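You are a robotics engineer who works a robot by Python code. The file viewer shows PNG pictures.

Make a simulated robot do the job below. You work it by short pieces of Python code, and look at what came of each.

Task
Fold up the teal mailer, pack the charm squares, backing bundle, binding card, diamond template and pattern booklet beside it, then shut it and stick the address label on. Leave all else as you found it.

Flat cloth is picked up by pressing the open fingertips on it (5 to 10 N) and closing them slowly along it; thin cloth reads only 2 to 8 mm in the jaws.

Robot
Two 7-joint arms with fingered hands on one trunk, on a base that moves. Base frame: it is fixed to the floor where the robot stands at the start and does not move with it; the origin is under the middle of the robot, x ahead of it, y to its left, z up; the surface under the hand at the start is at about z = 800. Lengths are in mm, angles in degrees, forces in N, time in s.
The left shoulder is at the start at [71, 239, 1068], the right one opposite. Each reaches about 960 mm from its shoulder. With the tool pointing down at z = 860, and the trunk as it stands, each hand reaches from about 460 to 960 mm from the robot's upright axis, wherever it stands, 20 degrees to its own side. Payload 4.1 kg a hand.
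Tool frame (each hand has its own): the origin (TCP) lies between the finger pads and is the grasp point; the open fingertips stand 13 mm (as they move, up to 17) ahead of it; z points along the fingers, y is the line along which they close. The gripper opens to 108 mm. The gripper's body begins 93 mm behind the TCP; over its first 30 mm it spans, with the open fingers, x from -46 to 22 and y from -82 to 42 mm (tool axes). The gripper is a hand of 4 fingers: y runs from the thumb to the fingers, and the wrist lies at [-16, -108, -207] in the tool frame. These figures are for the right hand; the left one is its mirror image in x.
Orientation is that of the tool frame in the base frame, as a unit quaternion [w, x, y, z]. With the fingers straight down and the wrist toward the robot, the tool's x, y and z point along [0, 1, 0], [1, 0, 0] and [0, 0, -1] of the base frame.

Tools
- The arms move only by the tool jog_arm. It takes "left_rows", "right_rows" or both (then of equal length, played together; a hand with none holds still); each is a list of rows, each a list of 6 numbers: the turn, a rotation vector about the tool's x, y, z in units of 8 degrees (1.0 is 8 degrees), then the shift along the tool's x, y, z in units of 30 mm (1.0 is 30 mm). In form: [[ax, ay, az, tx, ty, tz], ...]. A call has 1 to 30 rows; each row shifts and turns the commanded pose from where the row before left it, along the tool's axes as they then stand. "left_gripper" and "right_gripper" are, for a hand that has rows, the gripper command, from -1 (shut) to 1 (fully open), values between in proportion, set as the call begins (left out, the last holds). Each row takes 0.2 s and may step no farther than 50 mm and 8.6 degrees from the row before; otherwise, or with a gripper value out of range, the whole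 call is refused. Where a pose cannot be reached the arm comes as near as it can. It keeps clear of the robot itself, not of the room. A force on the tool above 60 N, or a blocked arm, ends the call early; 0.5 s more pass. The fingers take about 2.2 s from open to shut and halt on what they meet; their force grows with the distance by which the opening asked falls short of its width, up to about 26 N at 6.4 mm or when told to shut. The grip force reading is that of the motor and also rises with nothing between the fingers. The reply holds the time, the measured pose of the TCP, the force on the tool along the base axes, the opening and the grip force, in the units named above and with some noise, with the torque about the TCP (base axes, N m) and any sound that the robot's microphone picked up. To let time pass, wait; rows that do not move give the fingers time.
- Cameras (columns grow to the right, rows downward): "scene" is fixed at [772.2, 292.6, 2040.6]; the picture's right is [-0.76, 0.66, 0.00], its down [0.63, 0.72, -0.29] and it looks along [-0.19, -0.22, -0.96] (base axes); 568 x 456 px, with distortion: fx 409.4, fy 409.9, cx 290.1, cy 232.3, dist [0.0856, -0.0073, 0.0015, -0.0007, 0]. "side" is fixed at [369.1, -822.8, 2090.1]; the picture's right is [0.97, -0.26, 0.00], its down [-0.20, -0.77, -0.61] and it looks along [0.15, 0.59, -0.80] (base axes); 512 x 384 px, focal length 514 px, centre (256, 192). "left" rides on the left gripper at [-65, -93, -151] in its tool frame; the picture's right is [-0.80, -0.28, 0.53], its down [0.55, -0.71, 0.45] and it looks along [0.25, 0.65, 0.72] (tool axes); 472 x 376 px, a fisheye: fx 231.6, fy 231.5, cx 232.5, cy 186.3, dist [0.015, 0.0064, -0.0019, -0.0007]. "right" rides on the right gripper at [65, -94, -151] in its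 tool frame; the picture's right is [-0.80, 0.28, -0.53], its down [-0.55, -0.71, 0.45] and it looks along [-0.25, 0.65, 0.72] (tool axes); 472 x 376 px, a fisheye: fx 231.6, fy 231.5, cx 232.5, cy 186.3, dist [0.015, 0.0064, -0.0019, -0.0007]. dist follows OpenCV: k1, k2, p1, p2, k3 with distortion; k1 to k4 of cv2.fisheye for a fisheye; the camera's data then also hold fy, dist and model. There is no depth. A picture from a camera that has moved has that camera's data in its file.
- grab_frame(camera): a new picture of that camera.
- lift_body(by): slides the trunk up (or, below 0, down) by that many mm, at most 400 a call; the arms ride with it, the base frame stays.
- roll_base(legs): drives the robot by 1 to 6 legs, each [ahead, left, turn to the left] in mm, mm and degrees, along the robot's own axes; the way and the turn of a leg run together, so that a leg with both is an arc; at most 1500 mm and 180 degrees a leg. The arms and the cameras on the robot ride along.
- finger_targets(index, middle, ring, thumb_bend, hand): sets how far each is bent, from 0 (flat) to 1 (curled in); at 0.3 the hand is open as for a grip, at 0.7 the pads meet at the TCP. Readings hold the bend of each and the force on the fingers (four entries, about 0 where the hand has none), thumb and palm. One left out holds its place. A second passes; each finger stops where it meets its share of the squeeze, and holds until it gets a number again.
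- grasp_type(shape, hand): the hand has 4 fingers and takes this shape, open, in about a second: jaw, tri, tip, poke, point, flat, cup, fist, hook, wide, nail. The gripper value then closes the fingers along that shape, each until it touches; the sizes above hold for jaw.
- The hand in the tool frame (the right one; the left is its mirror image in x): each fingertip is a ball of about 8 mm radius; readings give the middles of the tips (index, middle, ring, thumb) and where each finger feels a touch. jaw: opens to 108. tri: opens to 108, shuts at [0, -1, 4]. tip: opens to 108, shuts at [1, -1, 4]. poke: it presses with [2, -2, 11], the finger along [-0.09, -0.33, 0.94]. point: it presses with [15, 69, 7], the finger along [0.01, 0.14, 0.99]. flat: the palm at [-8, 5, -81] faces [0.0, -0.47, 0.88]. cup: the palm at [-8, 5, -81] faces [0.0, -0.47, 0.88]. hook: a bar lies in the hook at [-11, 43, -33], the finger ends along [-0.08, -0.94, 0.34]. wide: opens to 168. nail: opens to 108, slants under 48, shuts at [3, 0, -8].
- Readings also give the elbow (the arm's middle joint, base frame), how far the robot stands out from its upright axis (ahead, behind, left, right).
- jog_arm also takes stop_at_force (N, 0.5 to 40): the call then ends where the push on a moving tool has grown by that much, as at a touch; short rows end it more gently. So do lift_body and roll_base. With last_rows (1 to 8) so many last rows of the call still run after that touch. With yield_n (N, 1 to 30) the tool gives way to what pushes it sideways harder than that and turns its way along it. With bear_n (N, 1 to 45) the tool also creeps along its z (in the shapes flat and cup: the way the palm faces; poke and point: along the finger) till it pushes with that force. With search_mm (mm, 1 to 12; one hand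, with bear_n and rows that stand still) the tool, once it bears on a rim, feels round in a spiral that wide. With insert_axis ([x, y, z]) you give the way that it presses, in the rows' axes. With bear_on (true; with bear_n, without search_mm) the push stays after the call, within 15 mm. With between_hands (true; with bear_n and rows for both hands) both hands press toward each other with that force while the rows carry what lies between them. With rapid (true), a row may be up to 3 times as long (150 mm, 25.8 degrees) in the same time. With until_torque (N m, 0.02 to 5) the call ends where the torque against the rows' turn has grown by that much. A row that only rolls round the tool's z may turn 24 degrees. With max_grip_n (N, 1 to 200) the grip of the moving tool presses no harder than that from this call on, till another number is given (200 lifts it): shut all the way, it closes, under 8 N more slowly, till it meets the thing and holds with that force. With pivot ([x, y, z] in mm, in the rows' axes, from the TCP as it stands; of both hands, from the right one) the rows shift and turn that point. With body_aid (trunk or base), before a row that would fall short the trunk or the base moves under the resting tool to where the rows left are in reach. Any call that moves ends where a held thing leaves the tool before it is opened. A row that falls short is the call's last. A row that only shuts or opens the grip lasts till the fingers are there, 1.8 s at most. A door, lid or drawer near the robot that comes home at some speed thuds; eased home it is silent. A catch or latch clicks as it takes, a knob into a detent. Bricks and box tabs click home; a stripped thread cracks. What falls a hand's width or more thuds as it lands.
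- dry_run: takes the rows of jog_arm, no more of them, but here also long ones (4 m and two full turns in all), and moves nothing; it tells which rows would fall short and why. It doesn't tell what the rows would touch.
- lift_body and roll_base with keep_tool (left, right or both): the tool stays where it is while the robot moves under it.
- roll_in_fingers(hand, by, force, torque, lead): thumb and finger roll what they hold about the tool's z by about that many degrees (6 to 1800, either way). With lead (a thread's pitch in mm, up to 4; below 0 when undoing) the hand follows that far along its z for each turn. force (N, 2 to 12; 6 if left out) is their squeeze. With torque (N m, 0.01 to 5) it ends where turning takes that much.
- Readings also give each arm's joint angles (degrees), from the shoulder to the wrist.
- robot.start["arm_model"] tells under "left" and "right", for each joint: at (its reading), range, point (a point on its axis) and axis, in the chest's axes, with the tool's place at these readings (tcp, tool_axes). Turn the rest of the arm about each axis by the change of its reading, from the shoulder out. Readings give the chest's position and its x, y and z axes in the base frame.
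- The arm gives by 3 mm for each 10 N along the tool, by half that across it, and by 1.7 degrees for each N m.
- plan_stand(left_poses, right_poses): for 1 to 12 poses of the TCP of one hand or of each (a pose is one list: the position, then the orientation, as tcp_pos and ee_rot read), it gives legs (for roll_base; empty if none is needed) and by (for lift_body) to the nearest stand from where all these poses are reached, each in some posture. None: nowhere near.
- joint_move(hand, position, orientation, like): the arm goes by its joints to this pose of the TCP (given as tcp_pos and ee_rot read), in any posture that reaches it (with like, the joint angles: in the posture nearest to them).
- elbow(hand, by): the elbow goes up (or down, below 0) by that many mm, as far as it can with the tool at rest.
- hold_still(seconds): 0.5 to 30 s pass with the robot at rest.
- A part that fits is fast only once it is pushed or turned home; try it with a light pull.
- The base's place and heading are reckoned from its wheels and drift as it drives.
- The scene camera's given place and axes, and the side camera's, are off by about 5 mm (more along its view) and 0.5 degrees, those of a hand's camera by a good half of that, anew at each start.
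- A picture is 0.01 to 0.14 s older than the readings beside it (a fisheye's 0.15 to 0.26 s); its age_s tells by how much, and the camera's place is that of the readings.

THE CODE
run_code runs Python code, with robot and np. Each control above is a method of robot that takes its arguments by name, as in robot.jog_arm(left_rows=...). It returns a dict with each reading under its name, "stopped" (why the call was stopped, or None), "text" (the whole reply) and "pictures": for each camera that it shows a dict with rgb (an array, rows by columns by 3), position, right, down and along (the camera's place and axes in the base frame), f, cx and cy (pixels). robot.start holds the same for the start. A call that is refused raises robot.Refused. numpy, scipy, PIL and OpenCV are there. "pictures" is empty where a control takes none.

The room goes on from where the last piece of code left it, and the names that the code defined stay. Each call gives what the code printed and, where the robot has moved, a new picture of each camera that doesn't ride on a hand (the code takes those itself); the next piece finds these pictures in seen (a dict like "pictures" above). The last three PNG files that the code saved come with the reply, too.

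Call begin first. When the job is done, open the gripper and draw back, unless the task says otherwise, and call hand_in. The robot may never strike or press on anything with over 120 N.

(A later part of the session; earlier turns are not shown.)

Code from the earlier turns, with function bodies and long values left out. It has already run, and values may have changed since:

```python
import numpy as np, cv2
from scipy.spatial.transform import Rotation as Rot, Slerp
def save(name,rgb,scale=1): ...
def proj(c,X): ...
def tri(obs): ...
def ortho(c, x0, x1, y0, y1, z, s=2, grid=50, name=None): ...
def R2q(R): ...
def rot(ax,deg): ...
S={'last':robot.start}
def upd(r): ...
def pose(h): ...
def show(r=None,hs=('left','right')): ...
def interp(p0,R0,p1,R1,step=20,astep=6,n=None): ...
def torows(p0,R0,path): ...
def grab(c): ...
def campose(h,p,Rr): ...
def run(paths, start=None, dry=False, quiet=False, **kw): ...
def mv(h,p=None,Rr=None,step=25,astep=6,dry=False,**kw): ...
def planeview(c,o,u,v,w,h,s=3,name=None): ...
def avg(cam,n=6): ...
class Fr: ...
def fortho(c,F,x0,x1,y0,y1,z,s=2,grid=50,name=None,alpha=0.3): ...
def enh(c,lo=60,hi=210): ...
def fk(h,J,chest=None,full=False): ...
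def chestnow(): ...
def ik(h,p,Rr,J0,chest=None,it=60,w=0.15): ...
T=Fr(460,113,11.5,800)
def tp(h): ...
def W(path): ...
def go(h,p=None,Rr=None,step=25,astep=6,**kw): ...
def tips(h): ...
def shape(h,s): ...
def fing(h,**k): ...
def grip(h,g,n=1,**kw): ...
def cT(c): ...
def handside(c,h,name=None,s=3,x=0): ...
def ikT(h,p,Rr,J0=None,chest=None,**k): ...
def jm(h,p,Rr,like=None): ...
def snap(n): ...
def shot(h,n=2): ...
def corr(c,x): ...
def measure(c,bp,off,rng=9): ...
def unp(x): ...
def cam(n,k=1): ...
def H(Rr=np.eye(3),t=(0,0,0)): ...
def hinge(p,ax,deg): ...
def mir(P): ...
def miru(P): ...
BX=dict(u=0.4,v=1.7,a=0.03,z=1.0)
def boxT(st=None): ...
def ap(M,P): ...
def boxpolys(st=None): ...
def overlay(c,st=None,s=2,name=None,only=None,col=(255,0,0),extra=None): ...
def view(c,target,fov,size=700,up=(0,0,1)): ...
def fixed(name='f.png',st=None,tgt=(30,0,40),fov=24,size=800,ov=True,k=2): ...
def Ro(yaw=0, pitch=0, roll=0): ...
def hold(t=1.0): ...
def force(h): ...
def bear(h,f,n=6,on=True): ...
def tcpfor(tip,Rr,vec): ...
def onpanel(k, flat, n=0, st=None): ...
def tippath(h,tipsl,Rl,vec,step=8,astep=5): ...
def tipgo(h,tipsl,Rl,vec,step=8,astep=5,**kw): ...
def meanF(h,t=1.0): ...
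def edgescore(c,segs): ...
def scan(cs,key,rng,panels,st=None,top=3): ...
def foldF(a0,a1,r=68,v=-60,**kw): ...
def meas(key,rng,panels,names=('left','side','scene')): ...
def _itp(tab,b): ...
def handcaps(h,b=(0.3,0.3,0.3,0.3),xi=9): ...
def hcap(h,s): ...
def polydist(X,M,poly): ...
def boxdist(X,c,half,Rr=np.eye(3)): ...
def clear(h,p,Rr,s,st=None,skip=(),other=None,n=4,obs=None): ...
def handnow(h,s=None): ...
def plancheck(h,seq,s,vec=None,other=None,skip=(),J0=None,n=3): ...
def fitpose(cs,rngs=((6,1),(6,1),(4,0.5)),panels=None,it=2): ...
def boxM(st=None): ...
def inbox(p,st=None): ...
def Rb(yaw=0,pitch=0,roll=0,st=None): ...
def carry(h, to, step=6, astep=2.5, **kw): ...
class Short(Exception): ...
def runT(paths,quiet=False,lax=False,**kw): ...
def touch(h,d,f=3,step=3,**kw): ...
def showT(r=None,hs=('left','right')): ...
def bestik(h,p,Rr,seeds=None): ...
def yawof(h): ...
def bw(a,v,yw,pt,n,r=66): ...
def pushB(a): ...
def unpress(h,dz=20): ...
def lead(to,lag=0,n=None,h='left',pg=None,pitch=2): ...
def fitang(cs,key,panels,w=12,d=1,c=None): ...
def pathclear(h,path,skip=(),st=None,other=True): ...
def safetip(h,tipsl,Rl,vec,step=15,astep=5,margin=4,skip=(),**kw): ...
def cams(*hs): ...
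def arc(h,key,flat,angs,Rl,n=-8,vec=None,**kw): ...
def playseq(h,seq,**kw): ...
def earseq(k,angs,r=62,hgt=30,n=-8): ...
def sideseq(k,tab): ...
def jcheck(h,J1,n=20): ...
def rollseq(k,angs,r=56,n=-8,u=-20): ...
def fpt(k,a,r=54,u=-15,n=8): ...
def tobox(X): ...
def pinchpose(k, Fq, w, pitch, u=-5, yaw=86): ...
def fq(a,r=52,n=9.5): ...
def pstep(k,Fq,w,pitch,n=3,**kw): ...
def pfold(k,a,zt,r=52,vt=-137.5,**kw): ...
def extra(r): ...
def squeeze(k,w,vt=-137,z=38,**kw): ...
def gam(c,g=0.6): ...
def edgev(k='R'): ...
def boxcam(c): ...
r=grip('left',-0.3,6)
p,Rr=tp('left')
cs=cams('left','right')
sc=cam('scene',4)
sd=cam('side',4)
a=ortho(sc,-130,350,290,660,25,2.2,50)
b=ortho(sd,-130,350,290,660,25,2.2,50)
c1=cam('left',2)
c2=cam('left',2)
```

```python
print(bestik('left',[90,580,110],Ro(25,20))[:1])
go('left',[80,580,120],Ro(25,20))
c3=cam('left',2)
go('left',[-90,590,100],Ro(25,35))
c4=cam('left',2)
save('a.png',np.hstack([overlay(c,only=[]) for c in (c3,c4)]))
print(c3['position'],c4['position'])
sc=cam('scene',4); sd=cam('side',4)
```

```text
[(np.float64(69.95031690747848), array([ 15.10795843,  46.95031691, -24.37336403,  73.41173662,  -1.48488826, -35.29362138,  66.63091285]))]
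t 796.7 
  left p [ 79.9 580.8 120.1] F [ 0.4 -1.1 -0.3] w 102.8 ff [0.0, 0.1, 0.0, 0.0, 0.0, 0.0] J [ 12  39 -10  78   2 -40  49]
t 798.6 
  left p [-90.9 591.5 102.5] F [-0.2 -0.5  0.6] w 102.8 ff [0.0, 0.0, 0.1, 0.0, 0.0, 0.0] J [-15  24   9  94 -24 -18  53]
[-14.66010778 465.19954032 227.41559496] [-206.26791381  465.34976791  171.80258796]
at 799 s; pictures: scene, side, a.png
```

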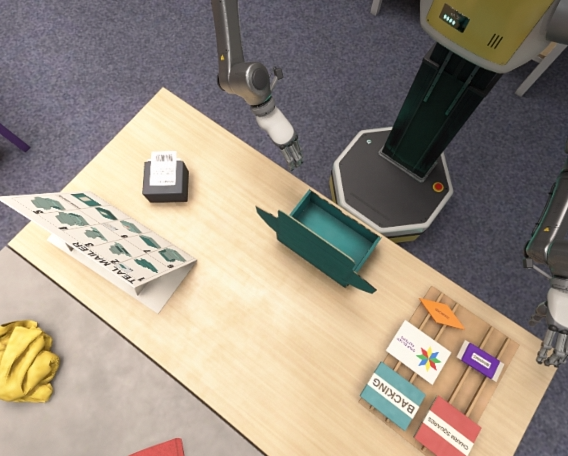

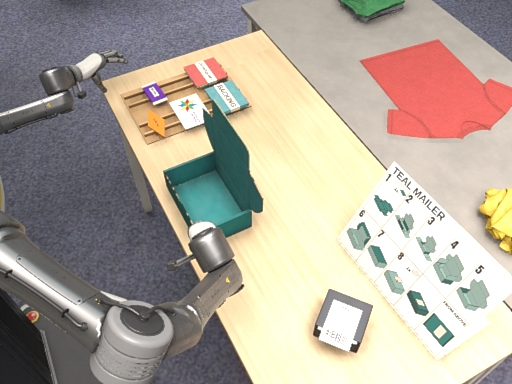

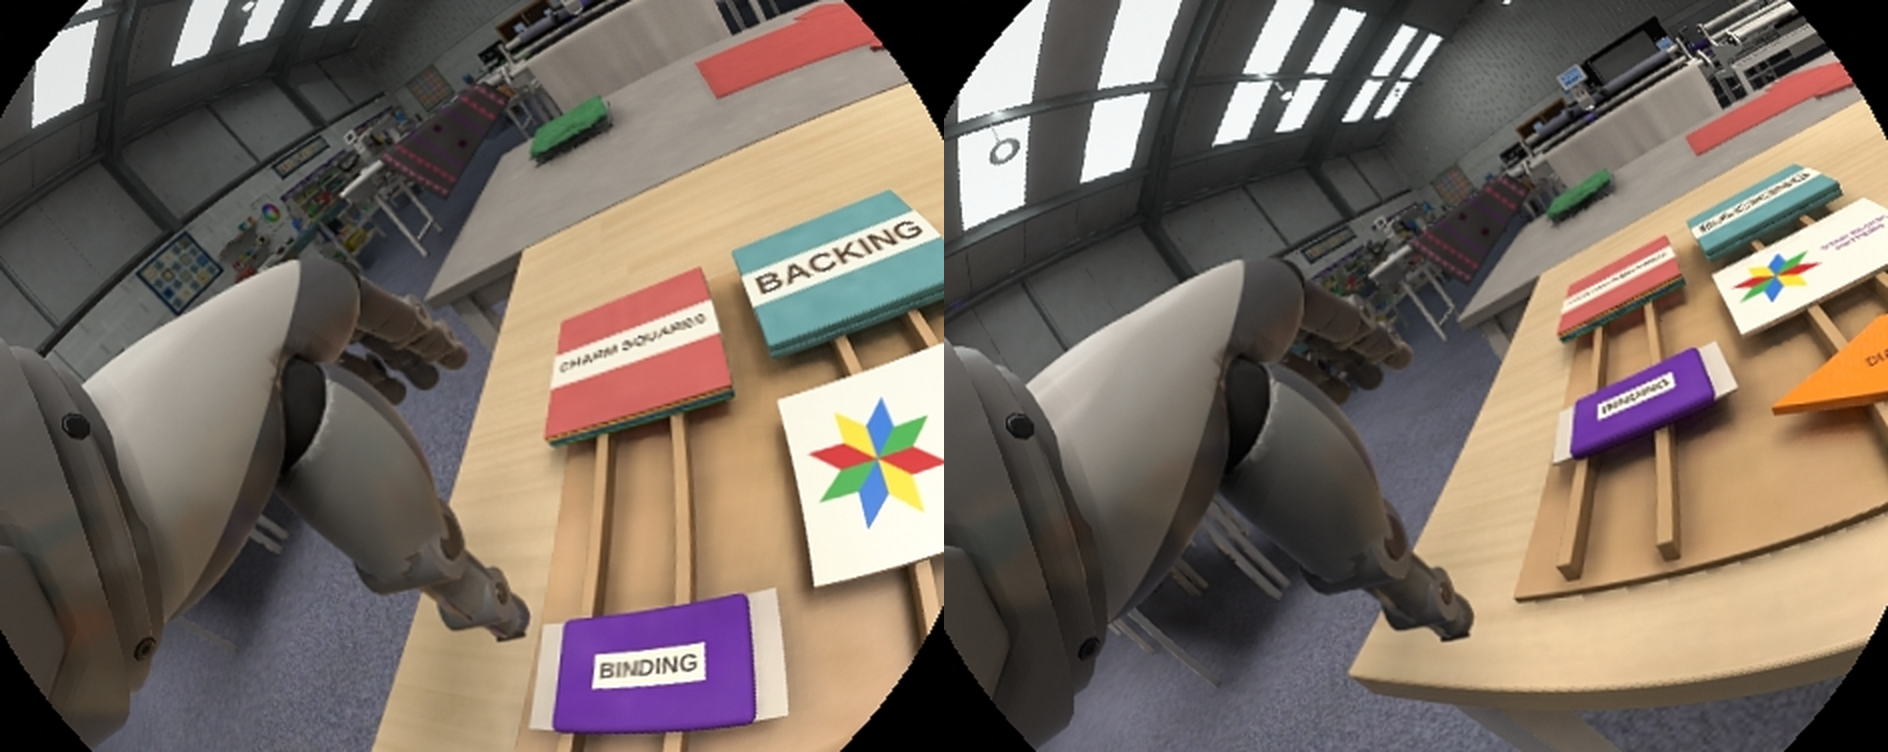

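```python
def P2(x,y): 
    if x>=944: x-=944
    return np.array([x/2-0.25,y/2-0.25])
def so(v_,u_):  # pixel in the scene camera of a point read in the z=25 ortho
    return proj(sc,np.array([u_,v_,25.]))
def ov(px,py): return so(660-px/2.2,350-py/2.2)
L={'charm NL':[(c3,P2(545,438)),(c4,P2(1558,330)),(sc,ov(105,398))],
'charm NR':[(c3,P2(731,385)),(c4,P2(1682,271)),(sc,ov(384,392))],
'charm FR':[(c3,P2(702,267)),(c4,P2(1667,236)),(sc,ov(379,114))],
'back FL':[(c3,P2(732,252)),(c4,P2(1687,219)),(c2,P2(1425,277)),(c1,P2(438,220)),(sc,ov(434,113))],
'back FR':[(c3,P2(890,190)),(c4,P2(1797,165)),(c2,P2(1550,208)),(c1,P2(538,164)),(sc,ov(744,103))],
'back NR':[(c2,P2(1598,284)),(c1,P2(569,209)),(sc,ov(748,342))],
'back NL':[(c2,P2(1450,365)),(c3,P2(768,341)),(sc,ov(438,351))],
'book FL':[(c3,P2(779,401)),(c4,P2(1711,274)),(c2,P2(1456,398)),(c1,P2(455,310)),(sc,ov(437,421))],
'book NL':[(c3,P2(815,586)),(c4,P2(1742,333)),(c2,P2(1486,526)),(c1,P2(474,391)),(sc,ov(443,649))],
'book NR':[(c2,P2(1688,440)),(c1,P2(630,314)),(sc,ov(767,642))],
'book FR':[(c2,P2(1624,320)),(c1,P2(585,236)),(sc,ov(762,413))],
'dia L':[(c2,P2(1514,634)),(c1,P2(491,471)),(c4,P2(1772,410)),(sc,ov(448,821))],
'dia R':[(c2,P2(1738,552)),(c1,P2(672,391)),(sc,ov(771,810))],
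'dia F':[(c2,P2(1607,553)),(c1,P2(565,402)),(sc,ov(607,746))],
'dia N':[(c2,P2(1636,648)),(c1,P2(591,473)),(sc,ov(609,883))],
'card FR':[(c3,P2(776,588)),(c4,P2(1717,342)),(c2,P2(1465,532)),(sc,ov(407,646))],
'card NR':[(c3,P2(788,714)),(c4,P2(1738,383)),(c2,P2(1484,588)),(sc,ov(415,765))],
'card NL':[(c3,P2(530,729)),(c4,P2(1552,464)),(sc,ov(165,786))],
'card FL':[(c3,P2(543,625)),(c4,P2(1559,412)),(sc,ov(156,666))],
'bindtop FR':[(c3,P2(744,596)),(c4,P2(1694,349)),(sc,ov(374,648))],
'board NL':[(c4,P2(1515,598)),(c2,P2(1365,735)),(sc,ov(148,940))],
'rail1 end':[(c4,P2(1568,566)),(sc,ov(212,936))],
}
for k,o in L.items():
    X=tri(o); print(k,np.round(X[0],1),np.abs(np.array(X[1])).max())
```

```text
charm NL [169.3 610.5  32.1] 0.8
charm NR [172.4 487.   29.7] 1.9
charm FR [298.7 489.8  26.9] 0.9
back FL [299.4 461.6  31.4] 1.5
back FR [304.3 323.6  27.6] 1.5
back NR [195.3 319.9  31.2] 0.3
back NL [191.5 459.   31.1] 2.8
book FL [159.1 464.   21.2] 2.7
book NL [ 54.6 461.5  21.4] 2.2
book NR [ 57.4 313.6  20.4] 1.3
book FR [161.7 316.4  20.6] 1.4
dia L [-23.3 458.8  22.1] 3.6
dia R [-19.6 310.8  20.8] 0.9
dia F [  9.4 386.6  19.7] 1.2
dia N [-52.6 384.4  21.5] 0.5
card FR [ 56.  478.1  21.9] 2.5
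card NR [  5.6 472.8  24.6] 4.9
card NL [ -7.5 587.1  24.6] 0.8
card FL [ 46.5 592.1  24.4] 1.2
bindtop FR [ 55.1 493.1  24.5] 1.3
board NL [-85.  601.6   3.7] 1.6
rail1 end [-78.6 567.4  16.5] 0.6
at 799 s; pictures: none, as the robot has not moved
```

```python
go('left',[-130,300,200],Ro(0),quiet=True)
go('left',[-150,60,200],Ro(0),quiet=True)
p,Rr=tp('right'); print(p.round(),yawof('right'))
go('right',[-170,-150,170],Ro(77,35))
shape('left','wide')
ims=[]
for g in (1,0.75,0.5,0.25):
    r=grip('left',g,3); print(g,r['left_gripper_width'],r['left_fingertips'],r['left_bend'])
    c=cam('right'); p,Rr=tp('left')
    ims.append(view(c,p+[0,0,40],60,500)['rgb'])
save('a.png',np.hstack(ims)); print(c['position'])
```

```text
[-111. -256.  164.] 78.15599555373073
t 806.2 
  right p [-170.8 -150.3  167.2] F [-0.2 -0.5  0.5] w 28.9 ff [0.1, 0.0, 0.0, 0.0, 0.0, 0.1] J [ 15  64 -58 107 -28  28  65]
1 165.1 [[-7.8, 92.2, -18.5], [9.6, 91.2, -19.2], [28.2, 91.7, -23.0], [10.4, -90.3, -15.9]] [0.12, 0.14, 0.1, 0.0]
0.75 146.3 [[-7.9, 80.7, -9.2], [9.9, 80.4, -9.2], [28.0, 82.1, -13.4], [10.8, -81.3, -7.9]] [0.2, 0.2, 0.18, 0.0]
0.5 126.8 [[-8.1, 70.5, -1.6], [10.2, 70.8, -0.8], [27.0, 71.7, -4.7], [8.2, -69.0, -2.5]] [0.27, 0.26, 0.24, 0.03]
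0.25 102.8 [[-8.2, 60.3, 4.0], [9.5, 60.0, 4.9], [26.6, 60.7, -0.3], [6.9, -59.6, 2.0]] [0.31, 0.31, 0.31, 0.33]
[-272.35233821 -291.041873    237.49633322]
at 813 s; pictures: scene, side, a.png
```

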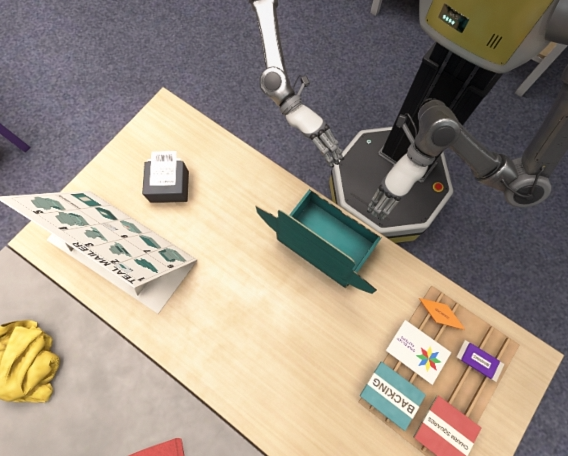

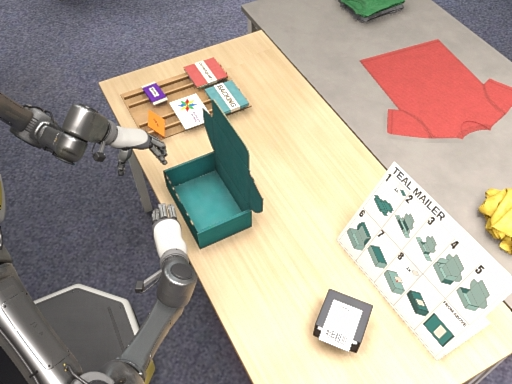

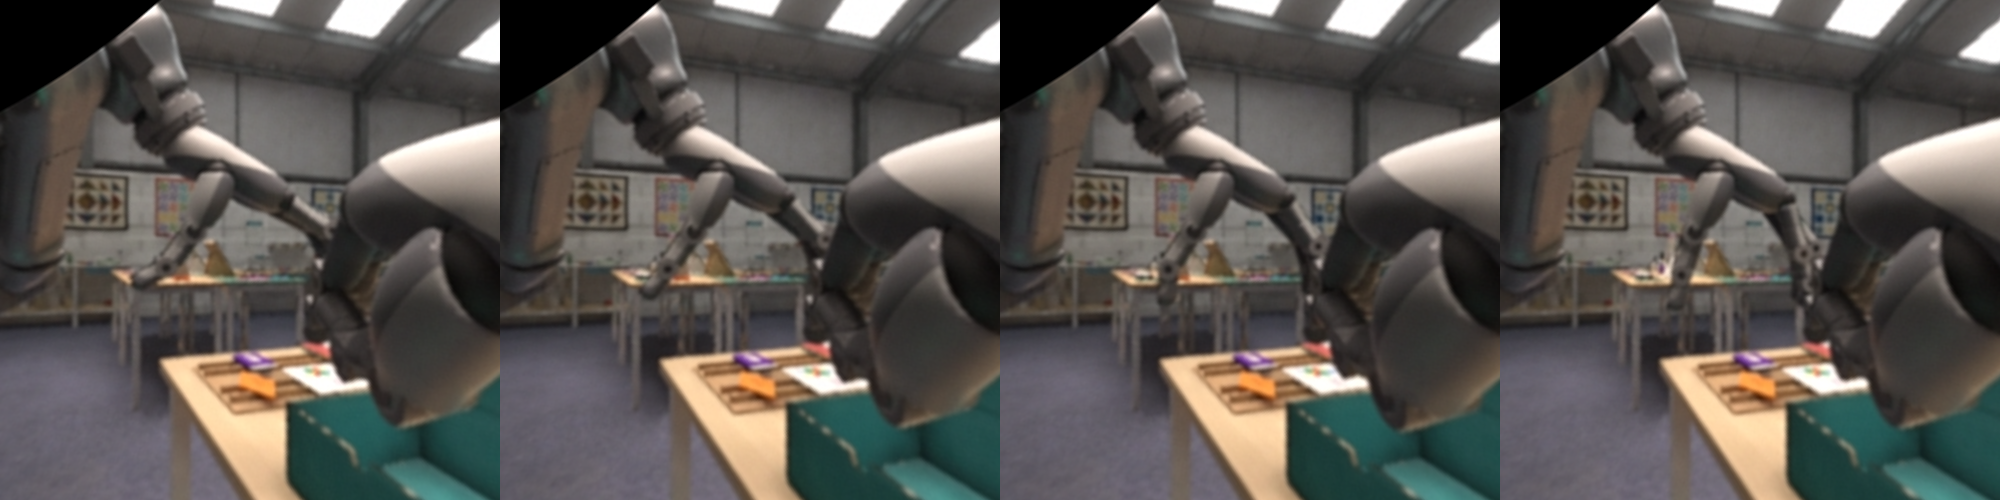

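```python
go('right',[-130,-190,175],Ro(55,35),quiet=True)
go('left',[-230,-20,220],Ro(-12))
ims=[]
for g in (0.62,0.5,0.3):
    r=grip('left',g,3); print(g,r['left_gripper_width'],r['left_fingertips'],r['left_bend'])
    c=cam('right',2); p,Rr=tp('left')
    im=planeview(gam(c),p+Rr@np.array([0,-110,-120]),Rr[:,1],Rr[:,2],220,150,3)
    for t in r['left_fingertips']:
        cv2.circle(im,(int((t[1]+110)*3),int((t[2]+120)*3)),24,(255,0,0),1)
    ims.append(im)
save('a.png',np.hstack(ims)); print((c['position']-p)@Rr)
```

```text
t 815.7 
  left p [-231.8  -18.2  222.5] F [ 0.2 -0.4 -0.6] w 103.1 ff [0.0, 0.0, 0.1, 0.1, 0.0, 0.0] J [  19   11  -70  136  -14 -114   58]
0.62 135.0 [[-8.1, 75.2, -4.9], [9.7, 75.5, -3.6], [28.0, 76.2, -7.8], [9.4, -74.7, -4.8]] [0.24, 0.23, 0.22, 0.0]
0.5 126.0 [[-9.6, 69.8, -1.0], [10.3, 70.6, -1.1], [26.9, 71.5, -4.6], [8.0, -68.6, -3.8]] [0.27, 0.25, 0.25, 0.04]
0.3 109.2 [[-8.1, 59.9, 4.1], [10.4, 62.1, 4.2], [27.0, 62.8, -0.2], [7.9, -62.1, 2.1]] [0.3, 0.3, 0.3, 0.31]
[-269.38976626   12.71314604  -22.9942518 ]
at 820 s; pictures: scene, side, a.png
```

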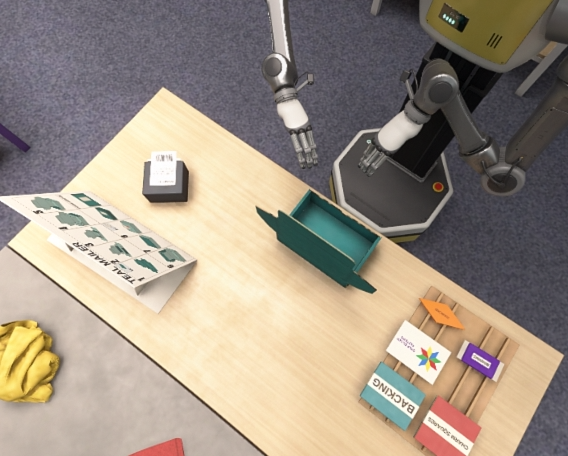

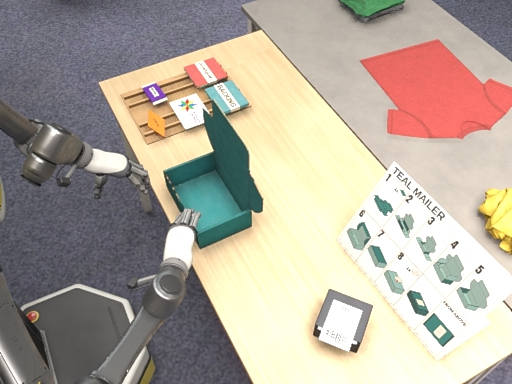

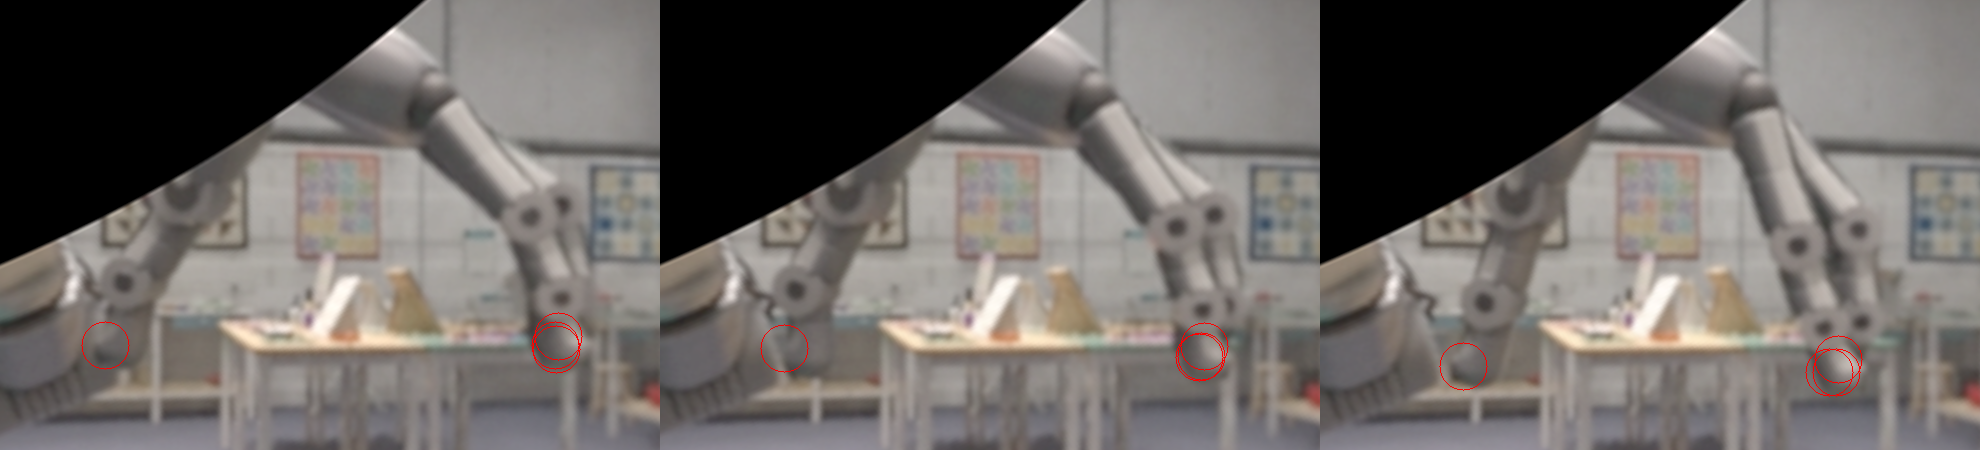

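```python
go('right',[-230,-330,200],Ro(45,20),quiet=True)
go('left',[-200,330,220],Ro(0))
cA=cam('left',2); cB=cam('right',2)
r=upd(robot.roll_base(legs=[[110,0,0]])); showT(r)
print({k:r[k] for k in r if 'base' in k or 'chest' in k})
r=upd(robot.lift_body(by=-80)); showT(r); print(T.l(r['chest position']))
cs=cams('left','right')
save('a.png',np.hstack([overlay(gam(c),only=['F','B','L','R','lid','DL','DR','tuck']) for c in cs[2:]]))
```

```text
t 823.5 
  left p [-217.1  132.4  217. ] F [ 0.2 -0.   0.4] w 109.2 ff [0.0, 0.0, 0.0, 0.0, 0.0, 0.0] J [ -10   -7  -33  144  -22 -102    7]
   left hand out of reach, approached as far as the arm can row 7 (row 7: the arm would meet the robot's body; short by 22.0 mm and 1.0 degrees)
Traceback (most recent call last):
  File "code94", line 2, in <module>
    go('left',[-200,330,220],Ro(0))
    ~~^^^^^^^^^^^^^^^^^^^^^^^^^^^^^
Short: ('left', np.float64(198.3), np.float64(7.0))
at 823 s; pictures: scene, side
```

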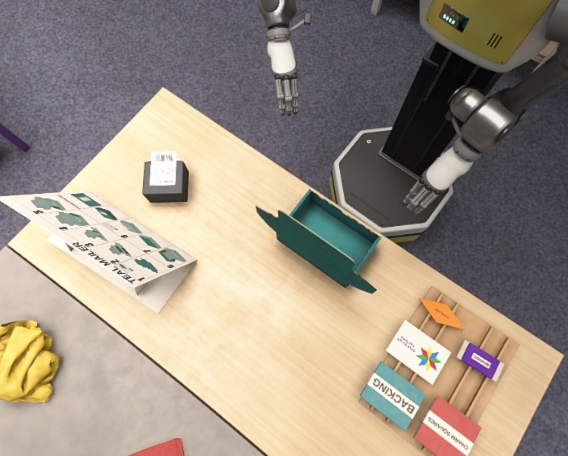

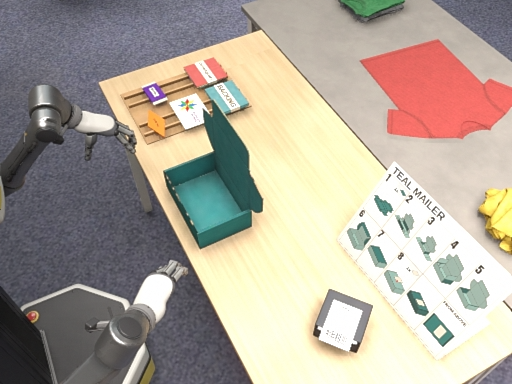

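```python
go('left',[-110,160,200],Ro(-10),quiet=True)
go('left',[-70,390,190],Ro(-10))
cA=cam('left',2); cB=cam('right',2)
r=upd(robot.roll_base(legs=[[110,0,0]])); showT(r)
print({k:r[k] for k in r if 'base' in k or 'chest' in k})
r=upd(robot.lift_body(by=-60)); showT(r); print(T.l(r['chest position']))
cs=cams('left','right')
save('a.png',np.hstack([overlay(gam(c),only=['F','B','L','R','lid','DL','DR','tuck']) for c in cs[2:]]))
```

```text
t 827.6 
  left p [-68.3 391.  189.1] F [-0.5 -0.3  0.1] w 109.2 ff [0.0, 0.0, 0.1, 0.0, 0.0, 0.1] J [  3  31   2 122  32 -84   7]
t 829.5 
  left p [ 44.1 385.7 189.9] F [-1.   0.  -0.4] w 109.2 ff [0.0, 0.0, 0.0, 0.1, 0.0, 0.0] J [  3  31   2 122  32 -84   7]
  right p [-123.9 -332.7  199.7] F [-0.4  0.8  0.1] w 28.8 ff [0.0, 0.1, 0.0, 0.1, 0.0, 0.0] J [-29  82 -23 126 -20   5  66]
{'chest position': [-20.4, 17.1, 1370.6], 'chest axes': [[0.9823, 0.1873, -0.0012], [-0.1873, 0.9823, 0.0005], [0.0013, -0.0003, 1.0]]}
t 830.8 
  left p [ 44.4 386.9 129.6] F [ 0.4  0.2 -0.7] w 109.2 ff [0.0, 0.0, 0.1, 0.1, 0.1, 0.0] J [  3  31   2 122  32 -84   7]
  right p [-123.4 -332.3  140.9] F [ 0.2  0.3 -0.3] w 28.8 ff [0.0, 0.1, 0.0, 0.0, 0.0, 0.0] J [-28  82 -24 126 -20   5  66]
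[-488.91860809    0.48441782  511.7       ]
at 831 s; pictures: scene, side, a.png
```

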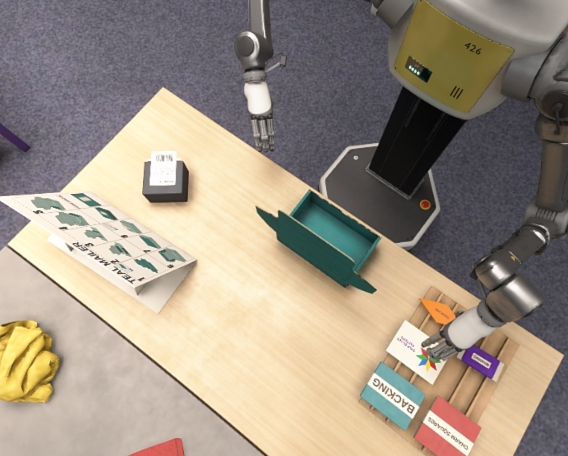

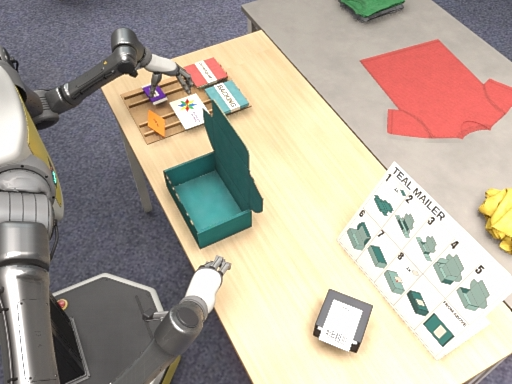

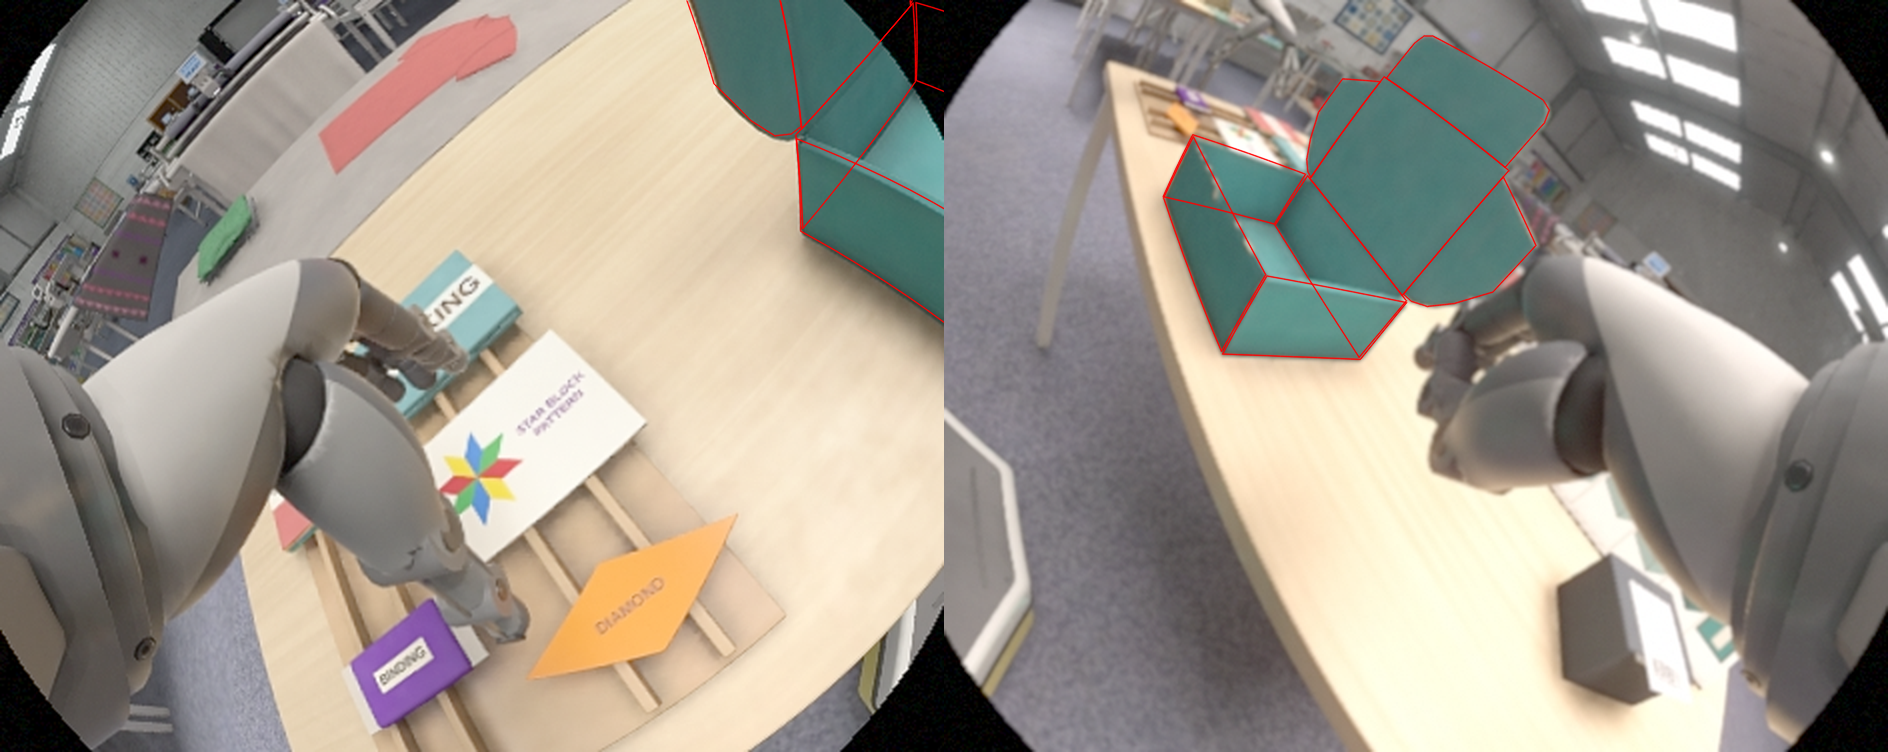

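```python
def rect(a,b): return [(-a/2,-b/2),(-a/2,b/2),(a/2,b/2),(a/2,-b/2)]
IT={'charm':dict(u=234,v=550,a=1.3,z=17,h=13,poly=rect(126,126)),
    'back':dict(u=247.5,v=391,a=1.5,z=17,h=15,poly=rect(109,140)),
    'book':dict(u=108.2,v=389,a=1.1,z=17,h=3.5,poly=rect(105,148)),
    'dia':dict(u=-21.5,v=385,a=1.4,z=17,h=3,poly=[(-31,0),(0,74.5),(31,0),(0,-74.5)]),
    'bind':dict(u=24.5,v=533,a=4.5,z=17,h=10,poly=rect(56,86))}
def itpoly(k,top=True,it=None):
    d=it or IT[k]; Pq=np.c_[np.array(d['poly'],float),np.full(len(d['poly']),d['z']+(d['h'] if top else 0))]
    return Pq@rot('z',d['a']).T+[d['u'],d['v'],0]
RAILS=[((-79,567),(310,574)),((-78,518),(310,525)),((-76,407),(312,414)),((-75,358),(312,365))]
def drawl(im,c,X,s,col):
    ok=((X-c['position'])@c['along'])>5; uv=(proj(c,X)+0.5)*s-0.5
    for i in range(len(uv)-1):
        if ok[i] and ok[i+1] and np.abs(uv[i:i+2]).max()<5000: cv2.line(im,tuple((uv[i]*8).astype(int)),tuple((uv[i+1]*8).astype(int)),col,1,cv2.LINE_AA,3)
def loop(Pq): return np.concatenate([np.linspace(Pq[i],Pq[(i+1)%len(Pq)],12) for i in range(len(Pq))])
def ovit(c,s=2,keys=None,only=[],rails=True,tipsof=None,zdrop=None):
    im=overlay(c,None,s,only=only)
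    for k in (IT if keys is None else keys):
        drawl(im,c,loop(itpoly(k)),s,(255,0,255))
        if IT[k]['h']>5: drawl(im,c,loop(itpoly(k,False)),s,(0,0,255))
    if rails:
        for a,b in RAILS: drawl(im,c,np.linspace((*a,17),(*b,17),40),s,(0,160,0))
    if tipsof:
        for t in tips(tipsof):
            q=(proj(c,t)+0.5)*s-0.5; cv2.circle(im,tuple(q.astype(int)),3,(255,255,0),1)
    return im
a=ovit(cs[2])
grip('left',0.8,1)
print(bestik('left',[234,542,24],Ro(1.3,1))[:2])
go('left',[234,542,100],Ro(1.3,1))
c=cam('left',2)
save('a.png',np.hstack([a,ovit(c,tipsof='left')]))
```

```text
[(np.float64(58.35108821350092), array([ 36.61638042,  54.67324607, -50.88566279,  60.35108821,  60.61439333, -31.17231994,  18.11402971])), (np.float64(58.11030081580348), array([ 35.38102519,  53.46598128, -46.8484134 ,  60.11030082,  59.2910509 , -32.99667189,  16.16836674]))]
t 835.1 
  left p [232.6 538.9  98.2] F [-0.3  0.6 -0.4] w 149.4 ff [0.0, 0.0, 0.1, 0.0, 0.0, 0.1] J [ 29  36   2  70  36 -64  -3]
at 835 s; pictures: scene, side, a.png
```

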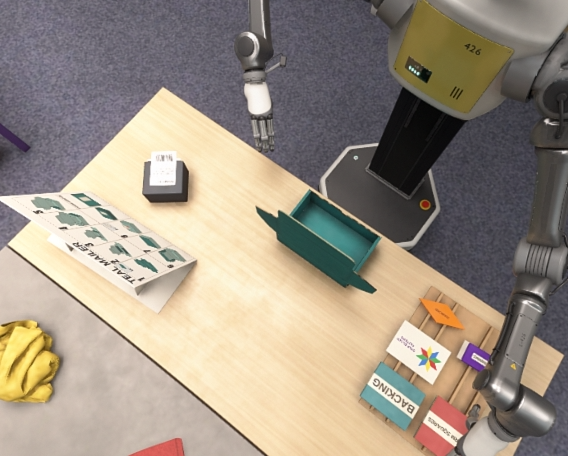

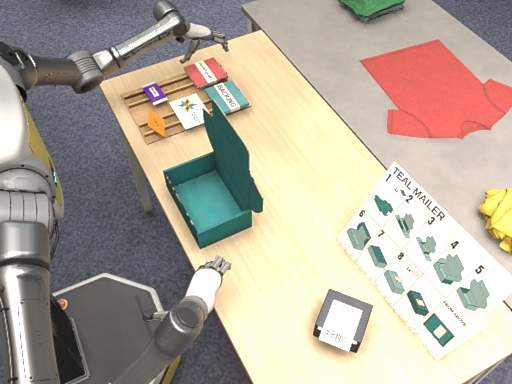

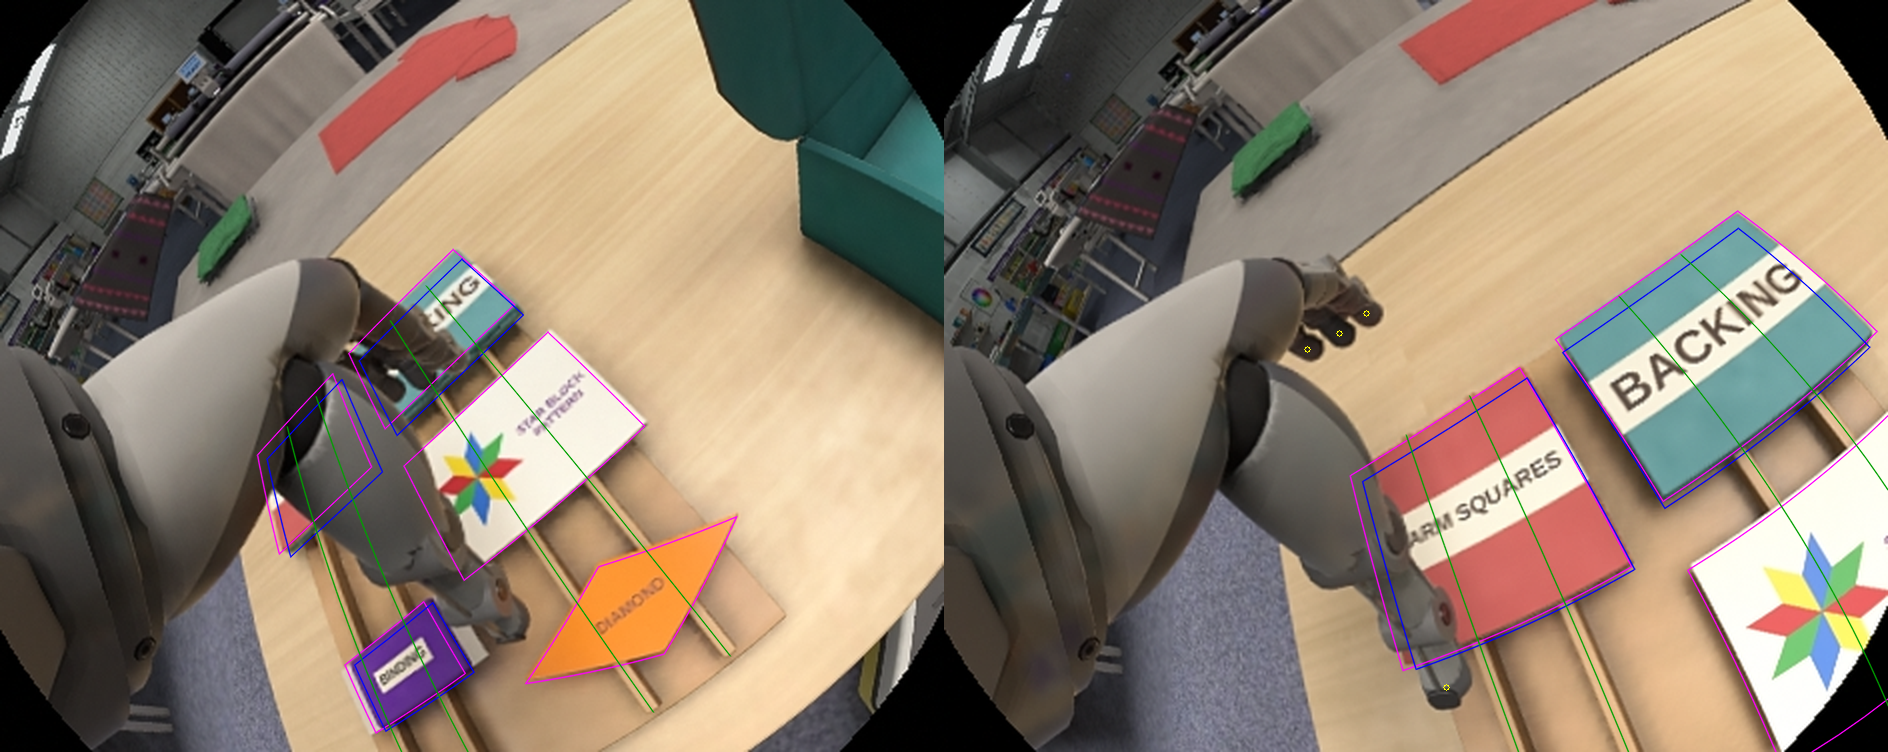

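```python
def tpa(h,n=3):
    ps=[];Rs=[]
    for i in range(n):
        hold(0.5); p,Rr=tp(h); ps.append(p); Rs.append(Rr)
    return np.mean(ps,0),Rot.from_matrix(Rs).mean().as_matrix()
def fine(h,p,Rr,tol=1.2,**kw):
    for i in range(2):
        p0,R0=tpa(h,2)
        if np.linalg.norm(p0-p)<tol and np.degrees(Rot.from_matrix(R0.T@Rr).magnitude())<0.6: break
        d=R0.T@(np.array(p)-p0)/30; a=np.degrees(Rot.from_matrix(R0.T@Rr).as_rotvec())/8
        upd(robot.jog_arm(**{h+'_rows':[[float(x) for x in np.r_[a,d]/2]]*2},**kw))
    return tp(h)
go('left',[234,541,45],Ro(1.3,1),step=15,quiet=True)
fine('left',np.array([234,541,45.]),Ro(1.3,1))
go('left',[234,541,22.5],Ro(1.3,1),step=5,stop_at_force=4)
print(tips('left').round(1))
c=cam('left'); a=ovit(c,tipsof='left')
r=grip('left',0.55,3,max_grip_n=10); showT(r,('left',)); print(tips('left').round(1))
c=cam('left'); save('a.png',np.hstack([a,ovit(c,tipsof='left')]))
```

```text
t 842.1 
  left p [234.8 542.8  24.4] F [-0.3  0.3  0.1] w 149.4 ff [0.1, 0.1, 0.0, 0.0, 0.0, 0.0] J [ 30  34   0  58  37 -53  -9]
[[317.4 536.3  37.5]
 [318.6 554.2  37. ]
 [318.2 572.   41.5]
 [151.8 551.3  35. ]]
t 843.7 
  left p [234.5 542.8  24.6] F [-1.1  0.6  0. ] w 130.8 ff [0.0, 0.0, 0.0, 0.0, 0.0, 0.1] J [ 30  34   0  58  37 -53  -9]
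[[306.3 534.8  28.3]
 [306.8 554.3  28. ]
 [306.8 570.5  32.8]
 [162.  550.7  26.8]]
at 844 s; pictures: scene, side, a.png
```

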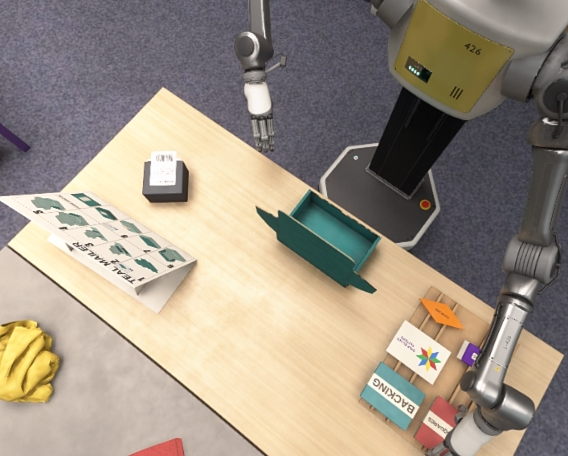

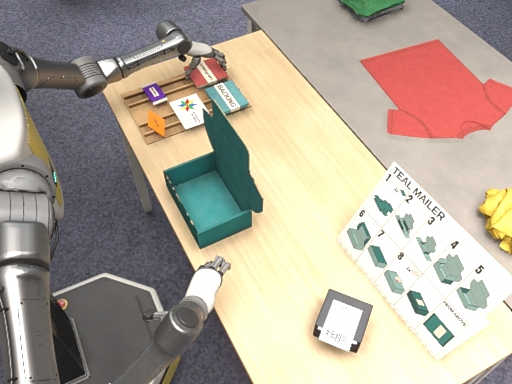

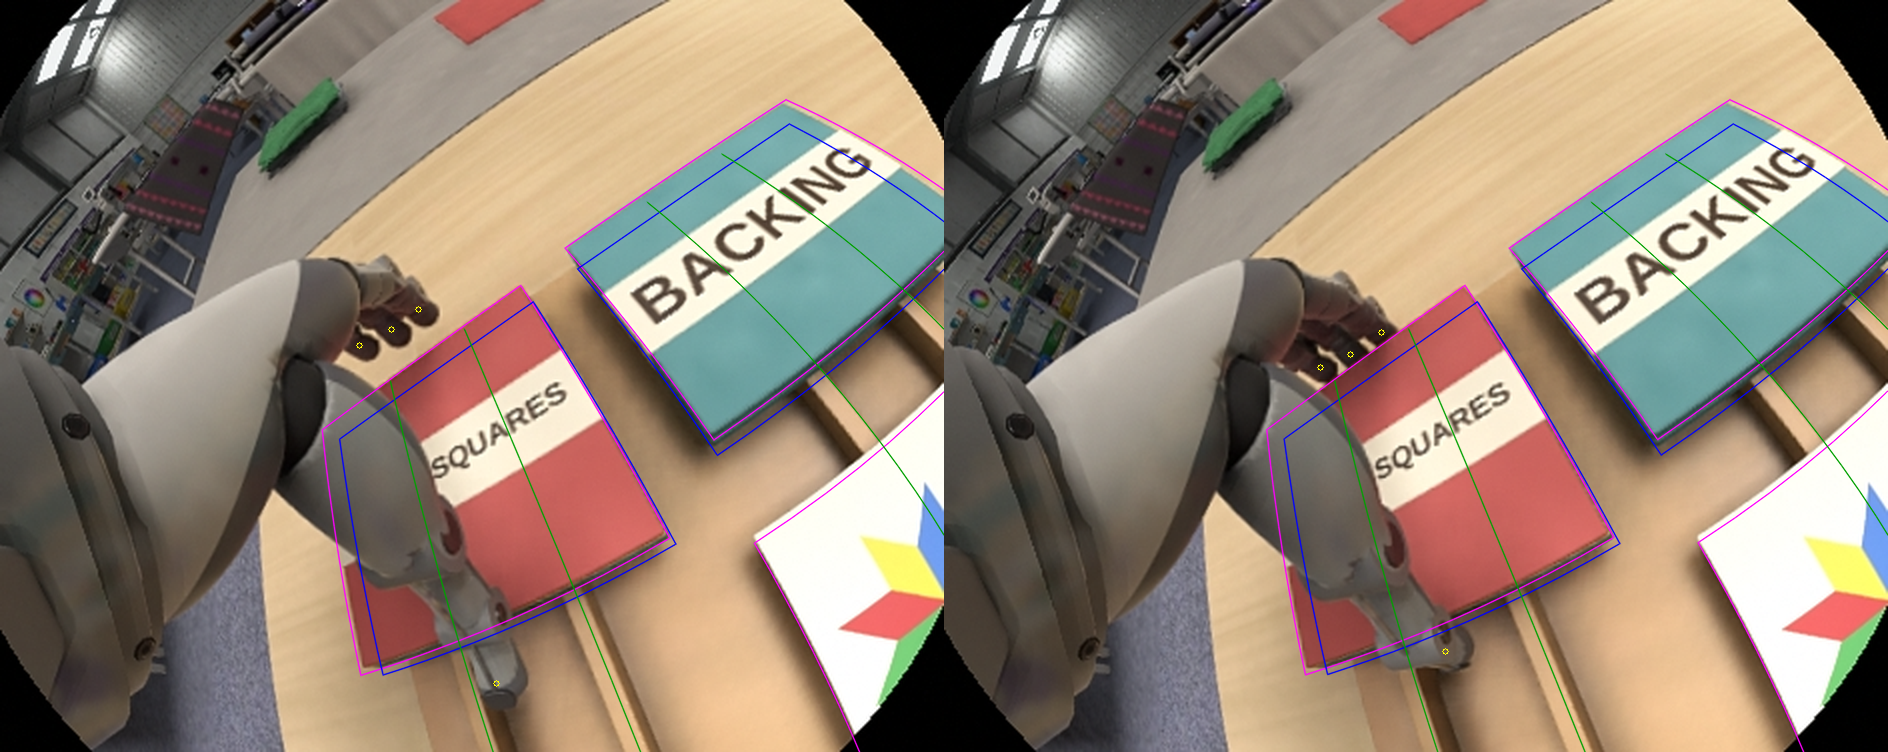

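```python
p,Rr=tp('left'); go('left',p+[1.5,-0.5,-4],Rr,step=2,stop_at_force=3,lax=True)
print(tips('left').round(1))
r=grip('left',0.2,5,max_grip_n=12); r=hold(0.6); showT(r,('left',)); print(tips('left').round(1))
c=cam('left'); a=ovit(c,tipsof='left',rails=False,keys=[])
p,Rr=tp('left'); go('left',p+[0,0,15],Rr,step=3,lax=True); print(meanF('left'))
c=cam('left'); save('a.png',np.hstack([a,ovit(c,tipsof='left',rails=False,keys=[])]))
```

```text
t 844.8 
  left p [235.2 540.4  19.2] F [-0.3  1.   3.1] w 130.4 ff [2.4, 0.0, 0.0, 0.1, 0.1, 0.1] J [ 30  33   0  58  36 -53  -9]
   left_touch [[-11.7, 73.1, 0.9], None, None, None]
[[307.6 534.4  23. ]
 [307.4 552.   22.7]
 [307.3 568.2  27.4]
 [162.6 548.   21.3]]
t 846.9 
  left p [233.6 542.   21.4] F [1.2 1.5 5.3] w 123.3 ff [11.2, 4.1, 3.8, 0.0, 14.9, 0.0] J [ 29  33   0  58  36 -52  -9]
   left_touch [[-8.6, 64.6, -7.0], [9.7, 64.1, -0.6], [28.2, 67.5, -3.3], [7.5, -63.1, -11.6]]
[[304.3 535.8  24.3]
 [302.4 553.6  24. ]
 [303.  570.9  26.4]
 [164.9 548.9  22.1]]
t 848.4 
  left p [235.4 541.2  32.9] F [-0.7  0.1 -0.9] w 123.4 ff [9.0, 4.3, 3.2, 0.0, 16.5, 0.0] J [ 29  34   0  60  36 -55  -8]
   left_touch [[-9.5, 64.3, -9.3], [10.1, 64.5, -0.1], [27.5, 64.1, -5.3], [6.8, -62.1, -10.8]]
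[-0.22 -0.07 -1.04]
at 849 s; pictures: scene, side, a.png
```

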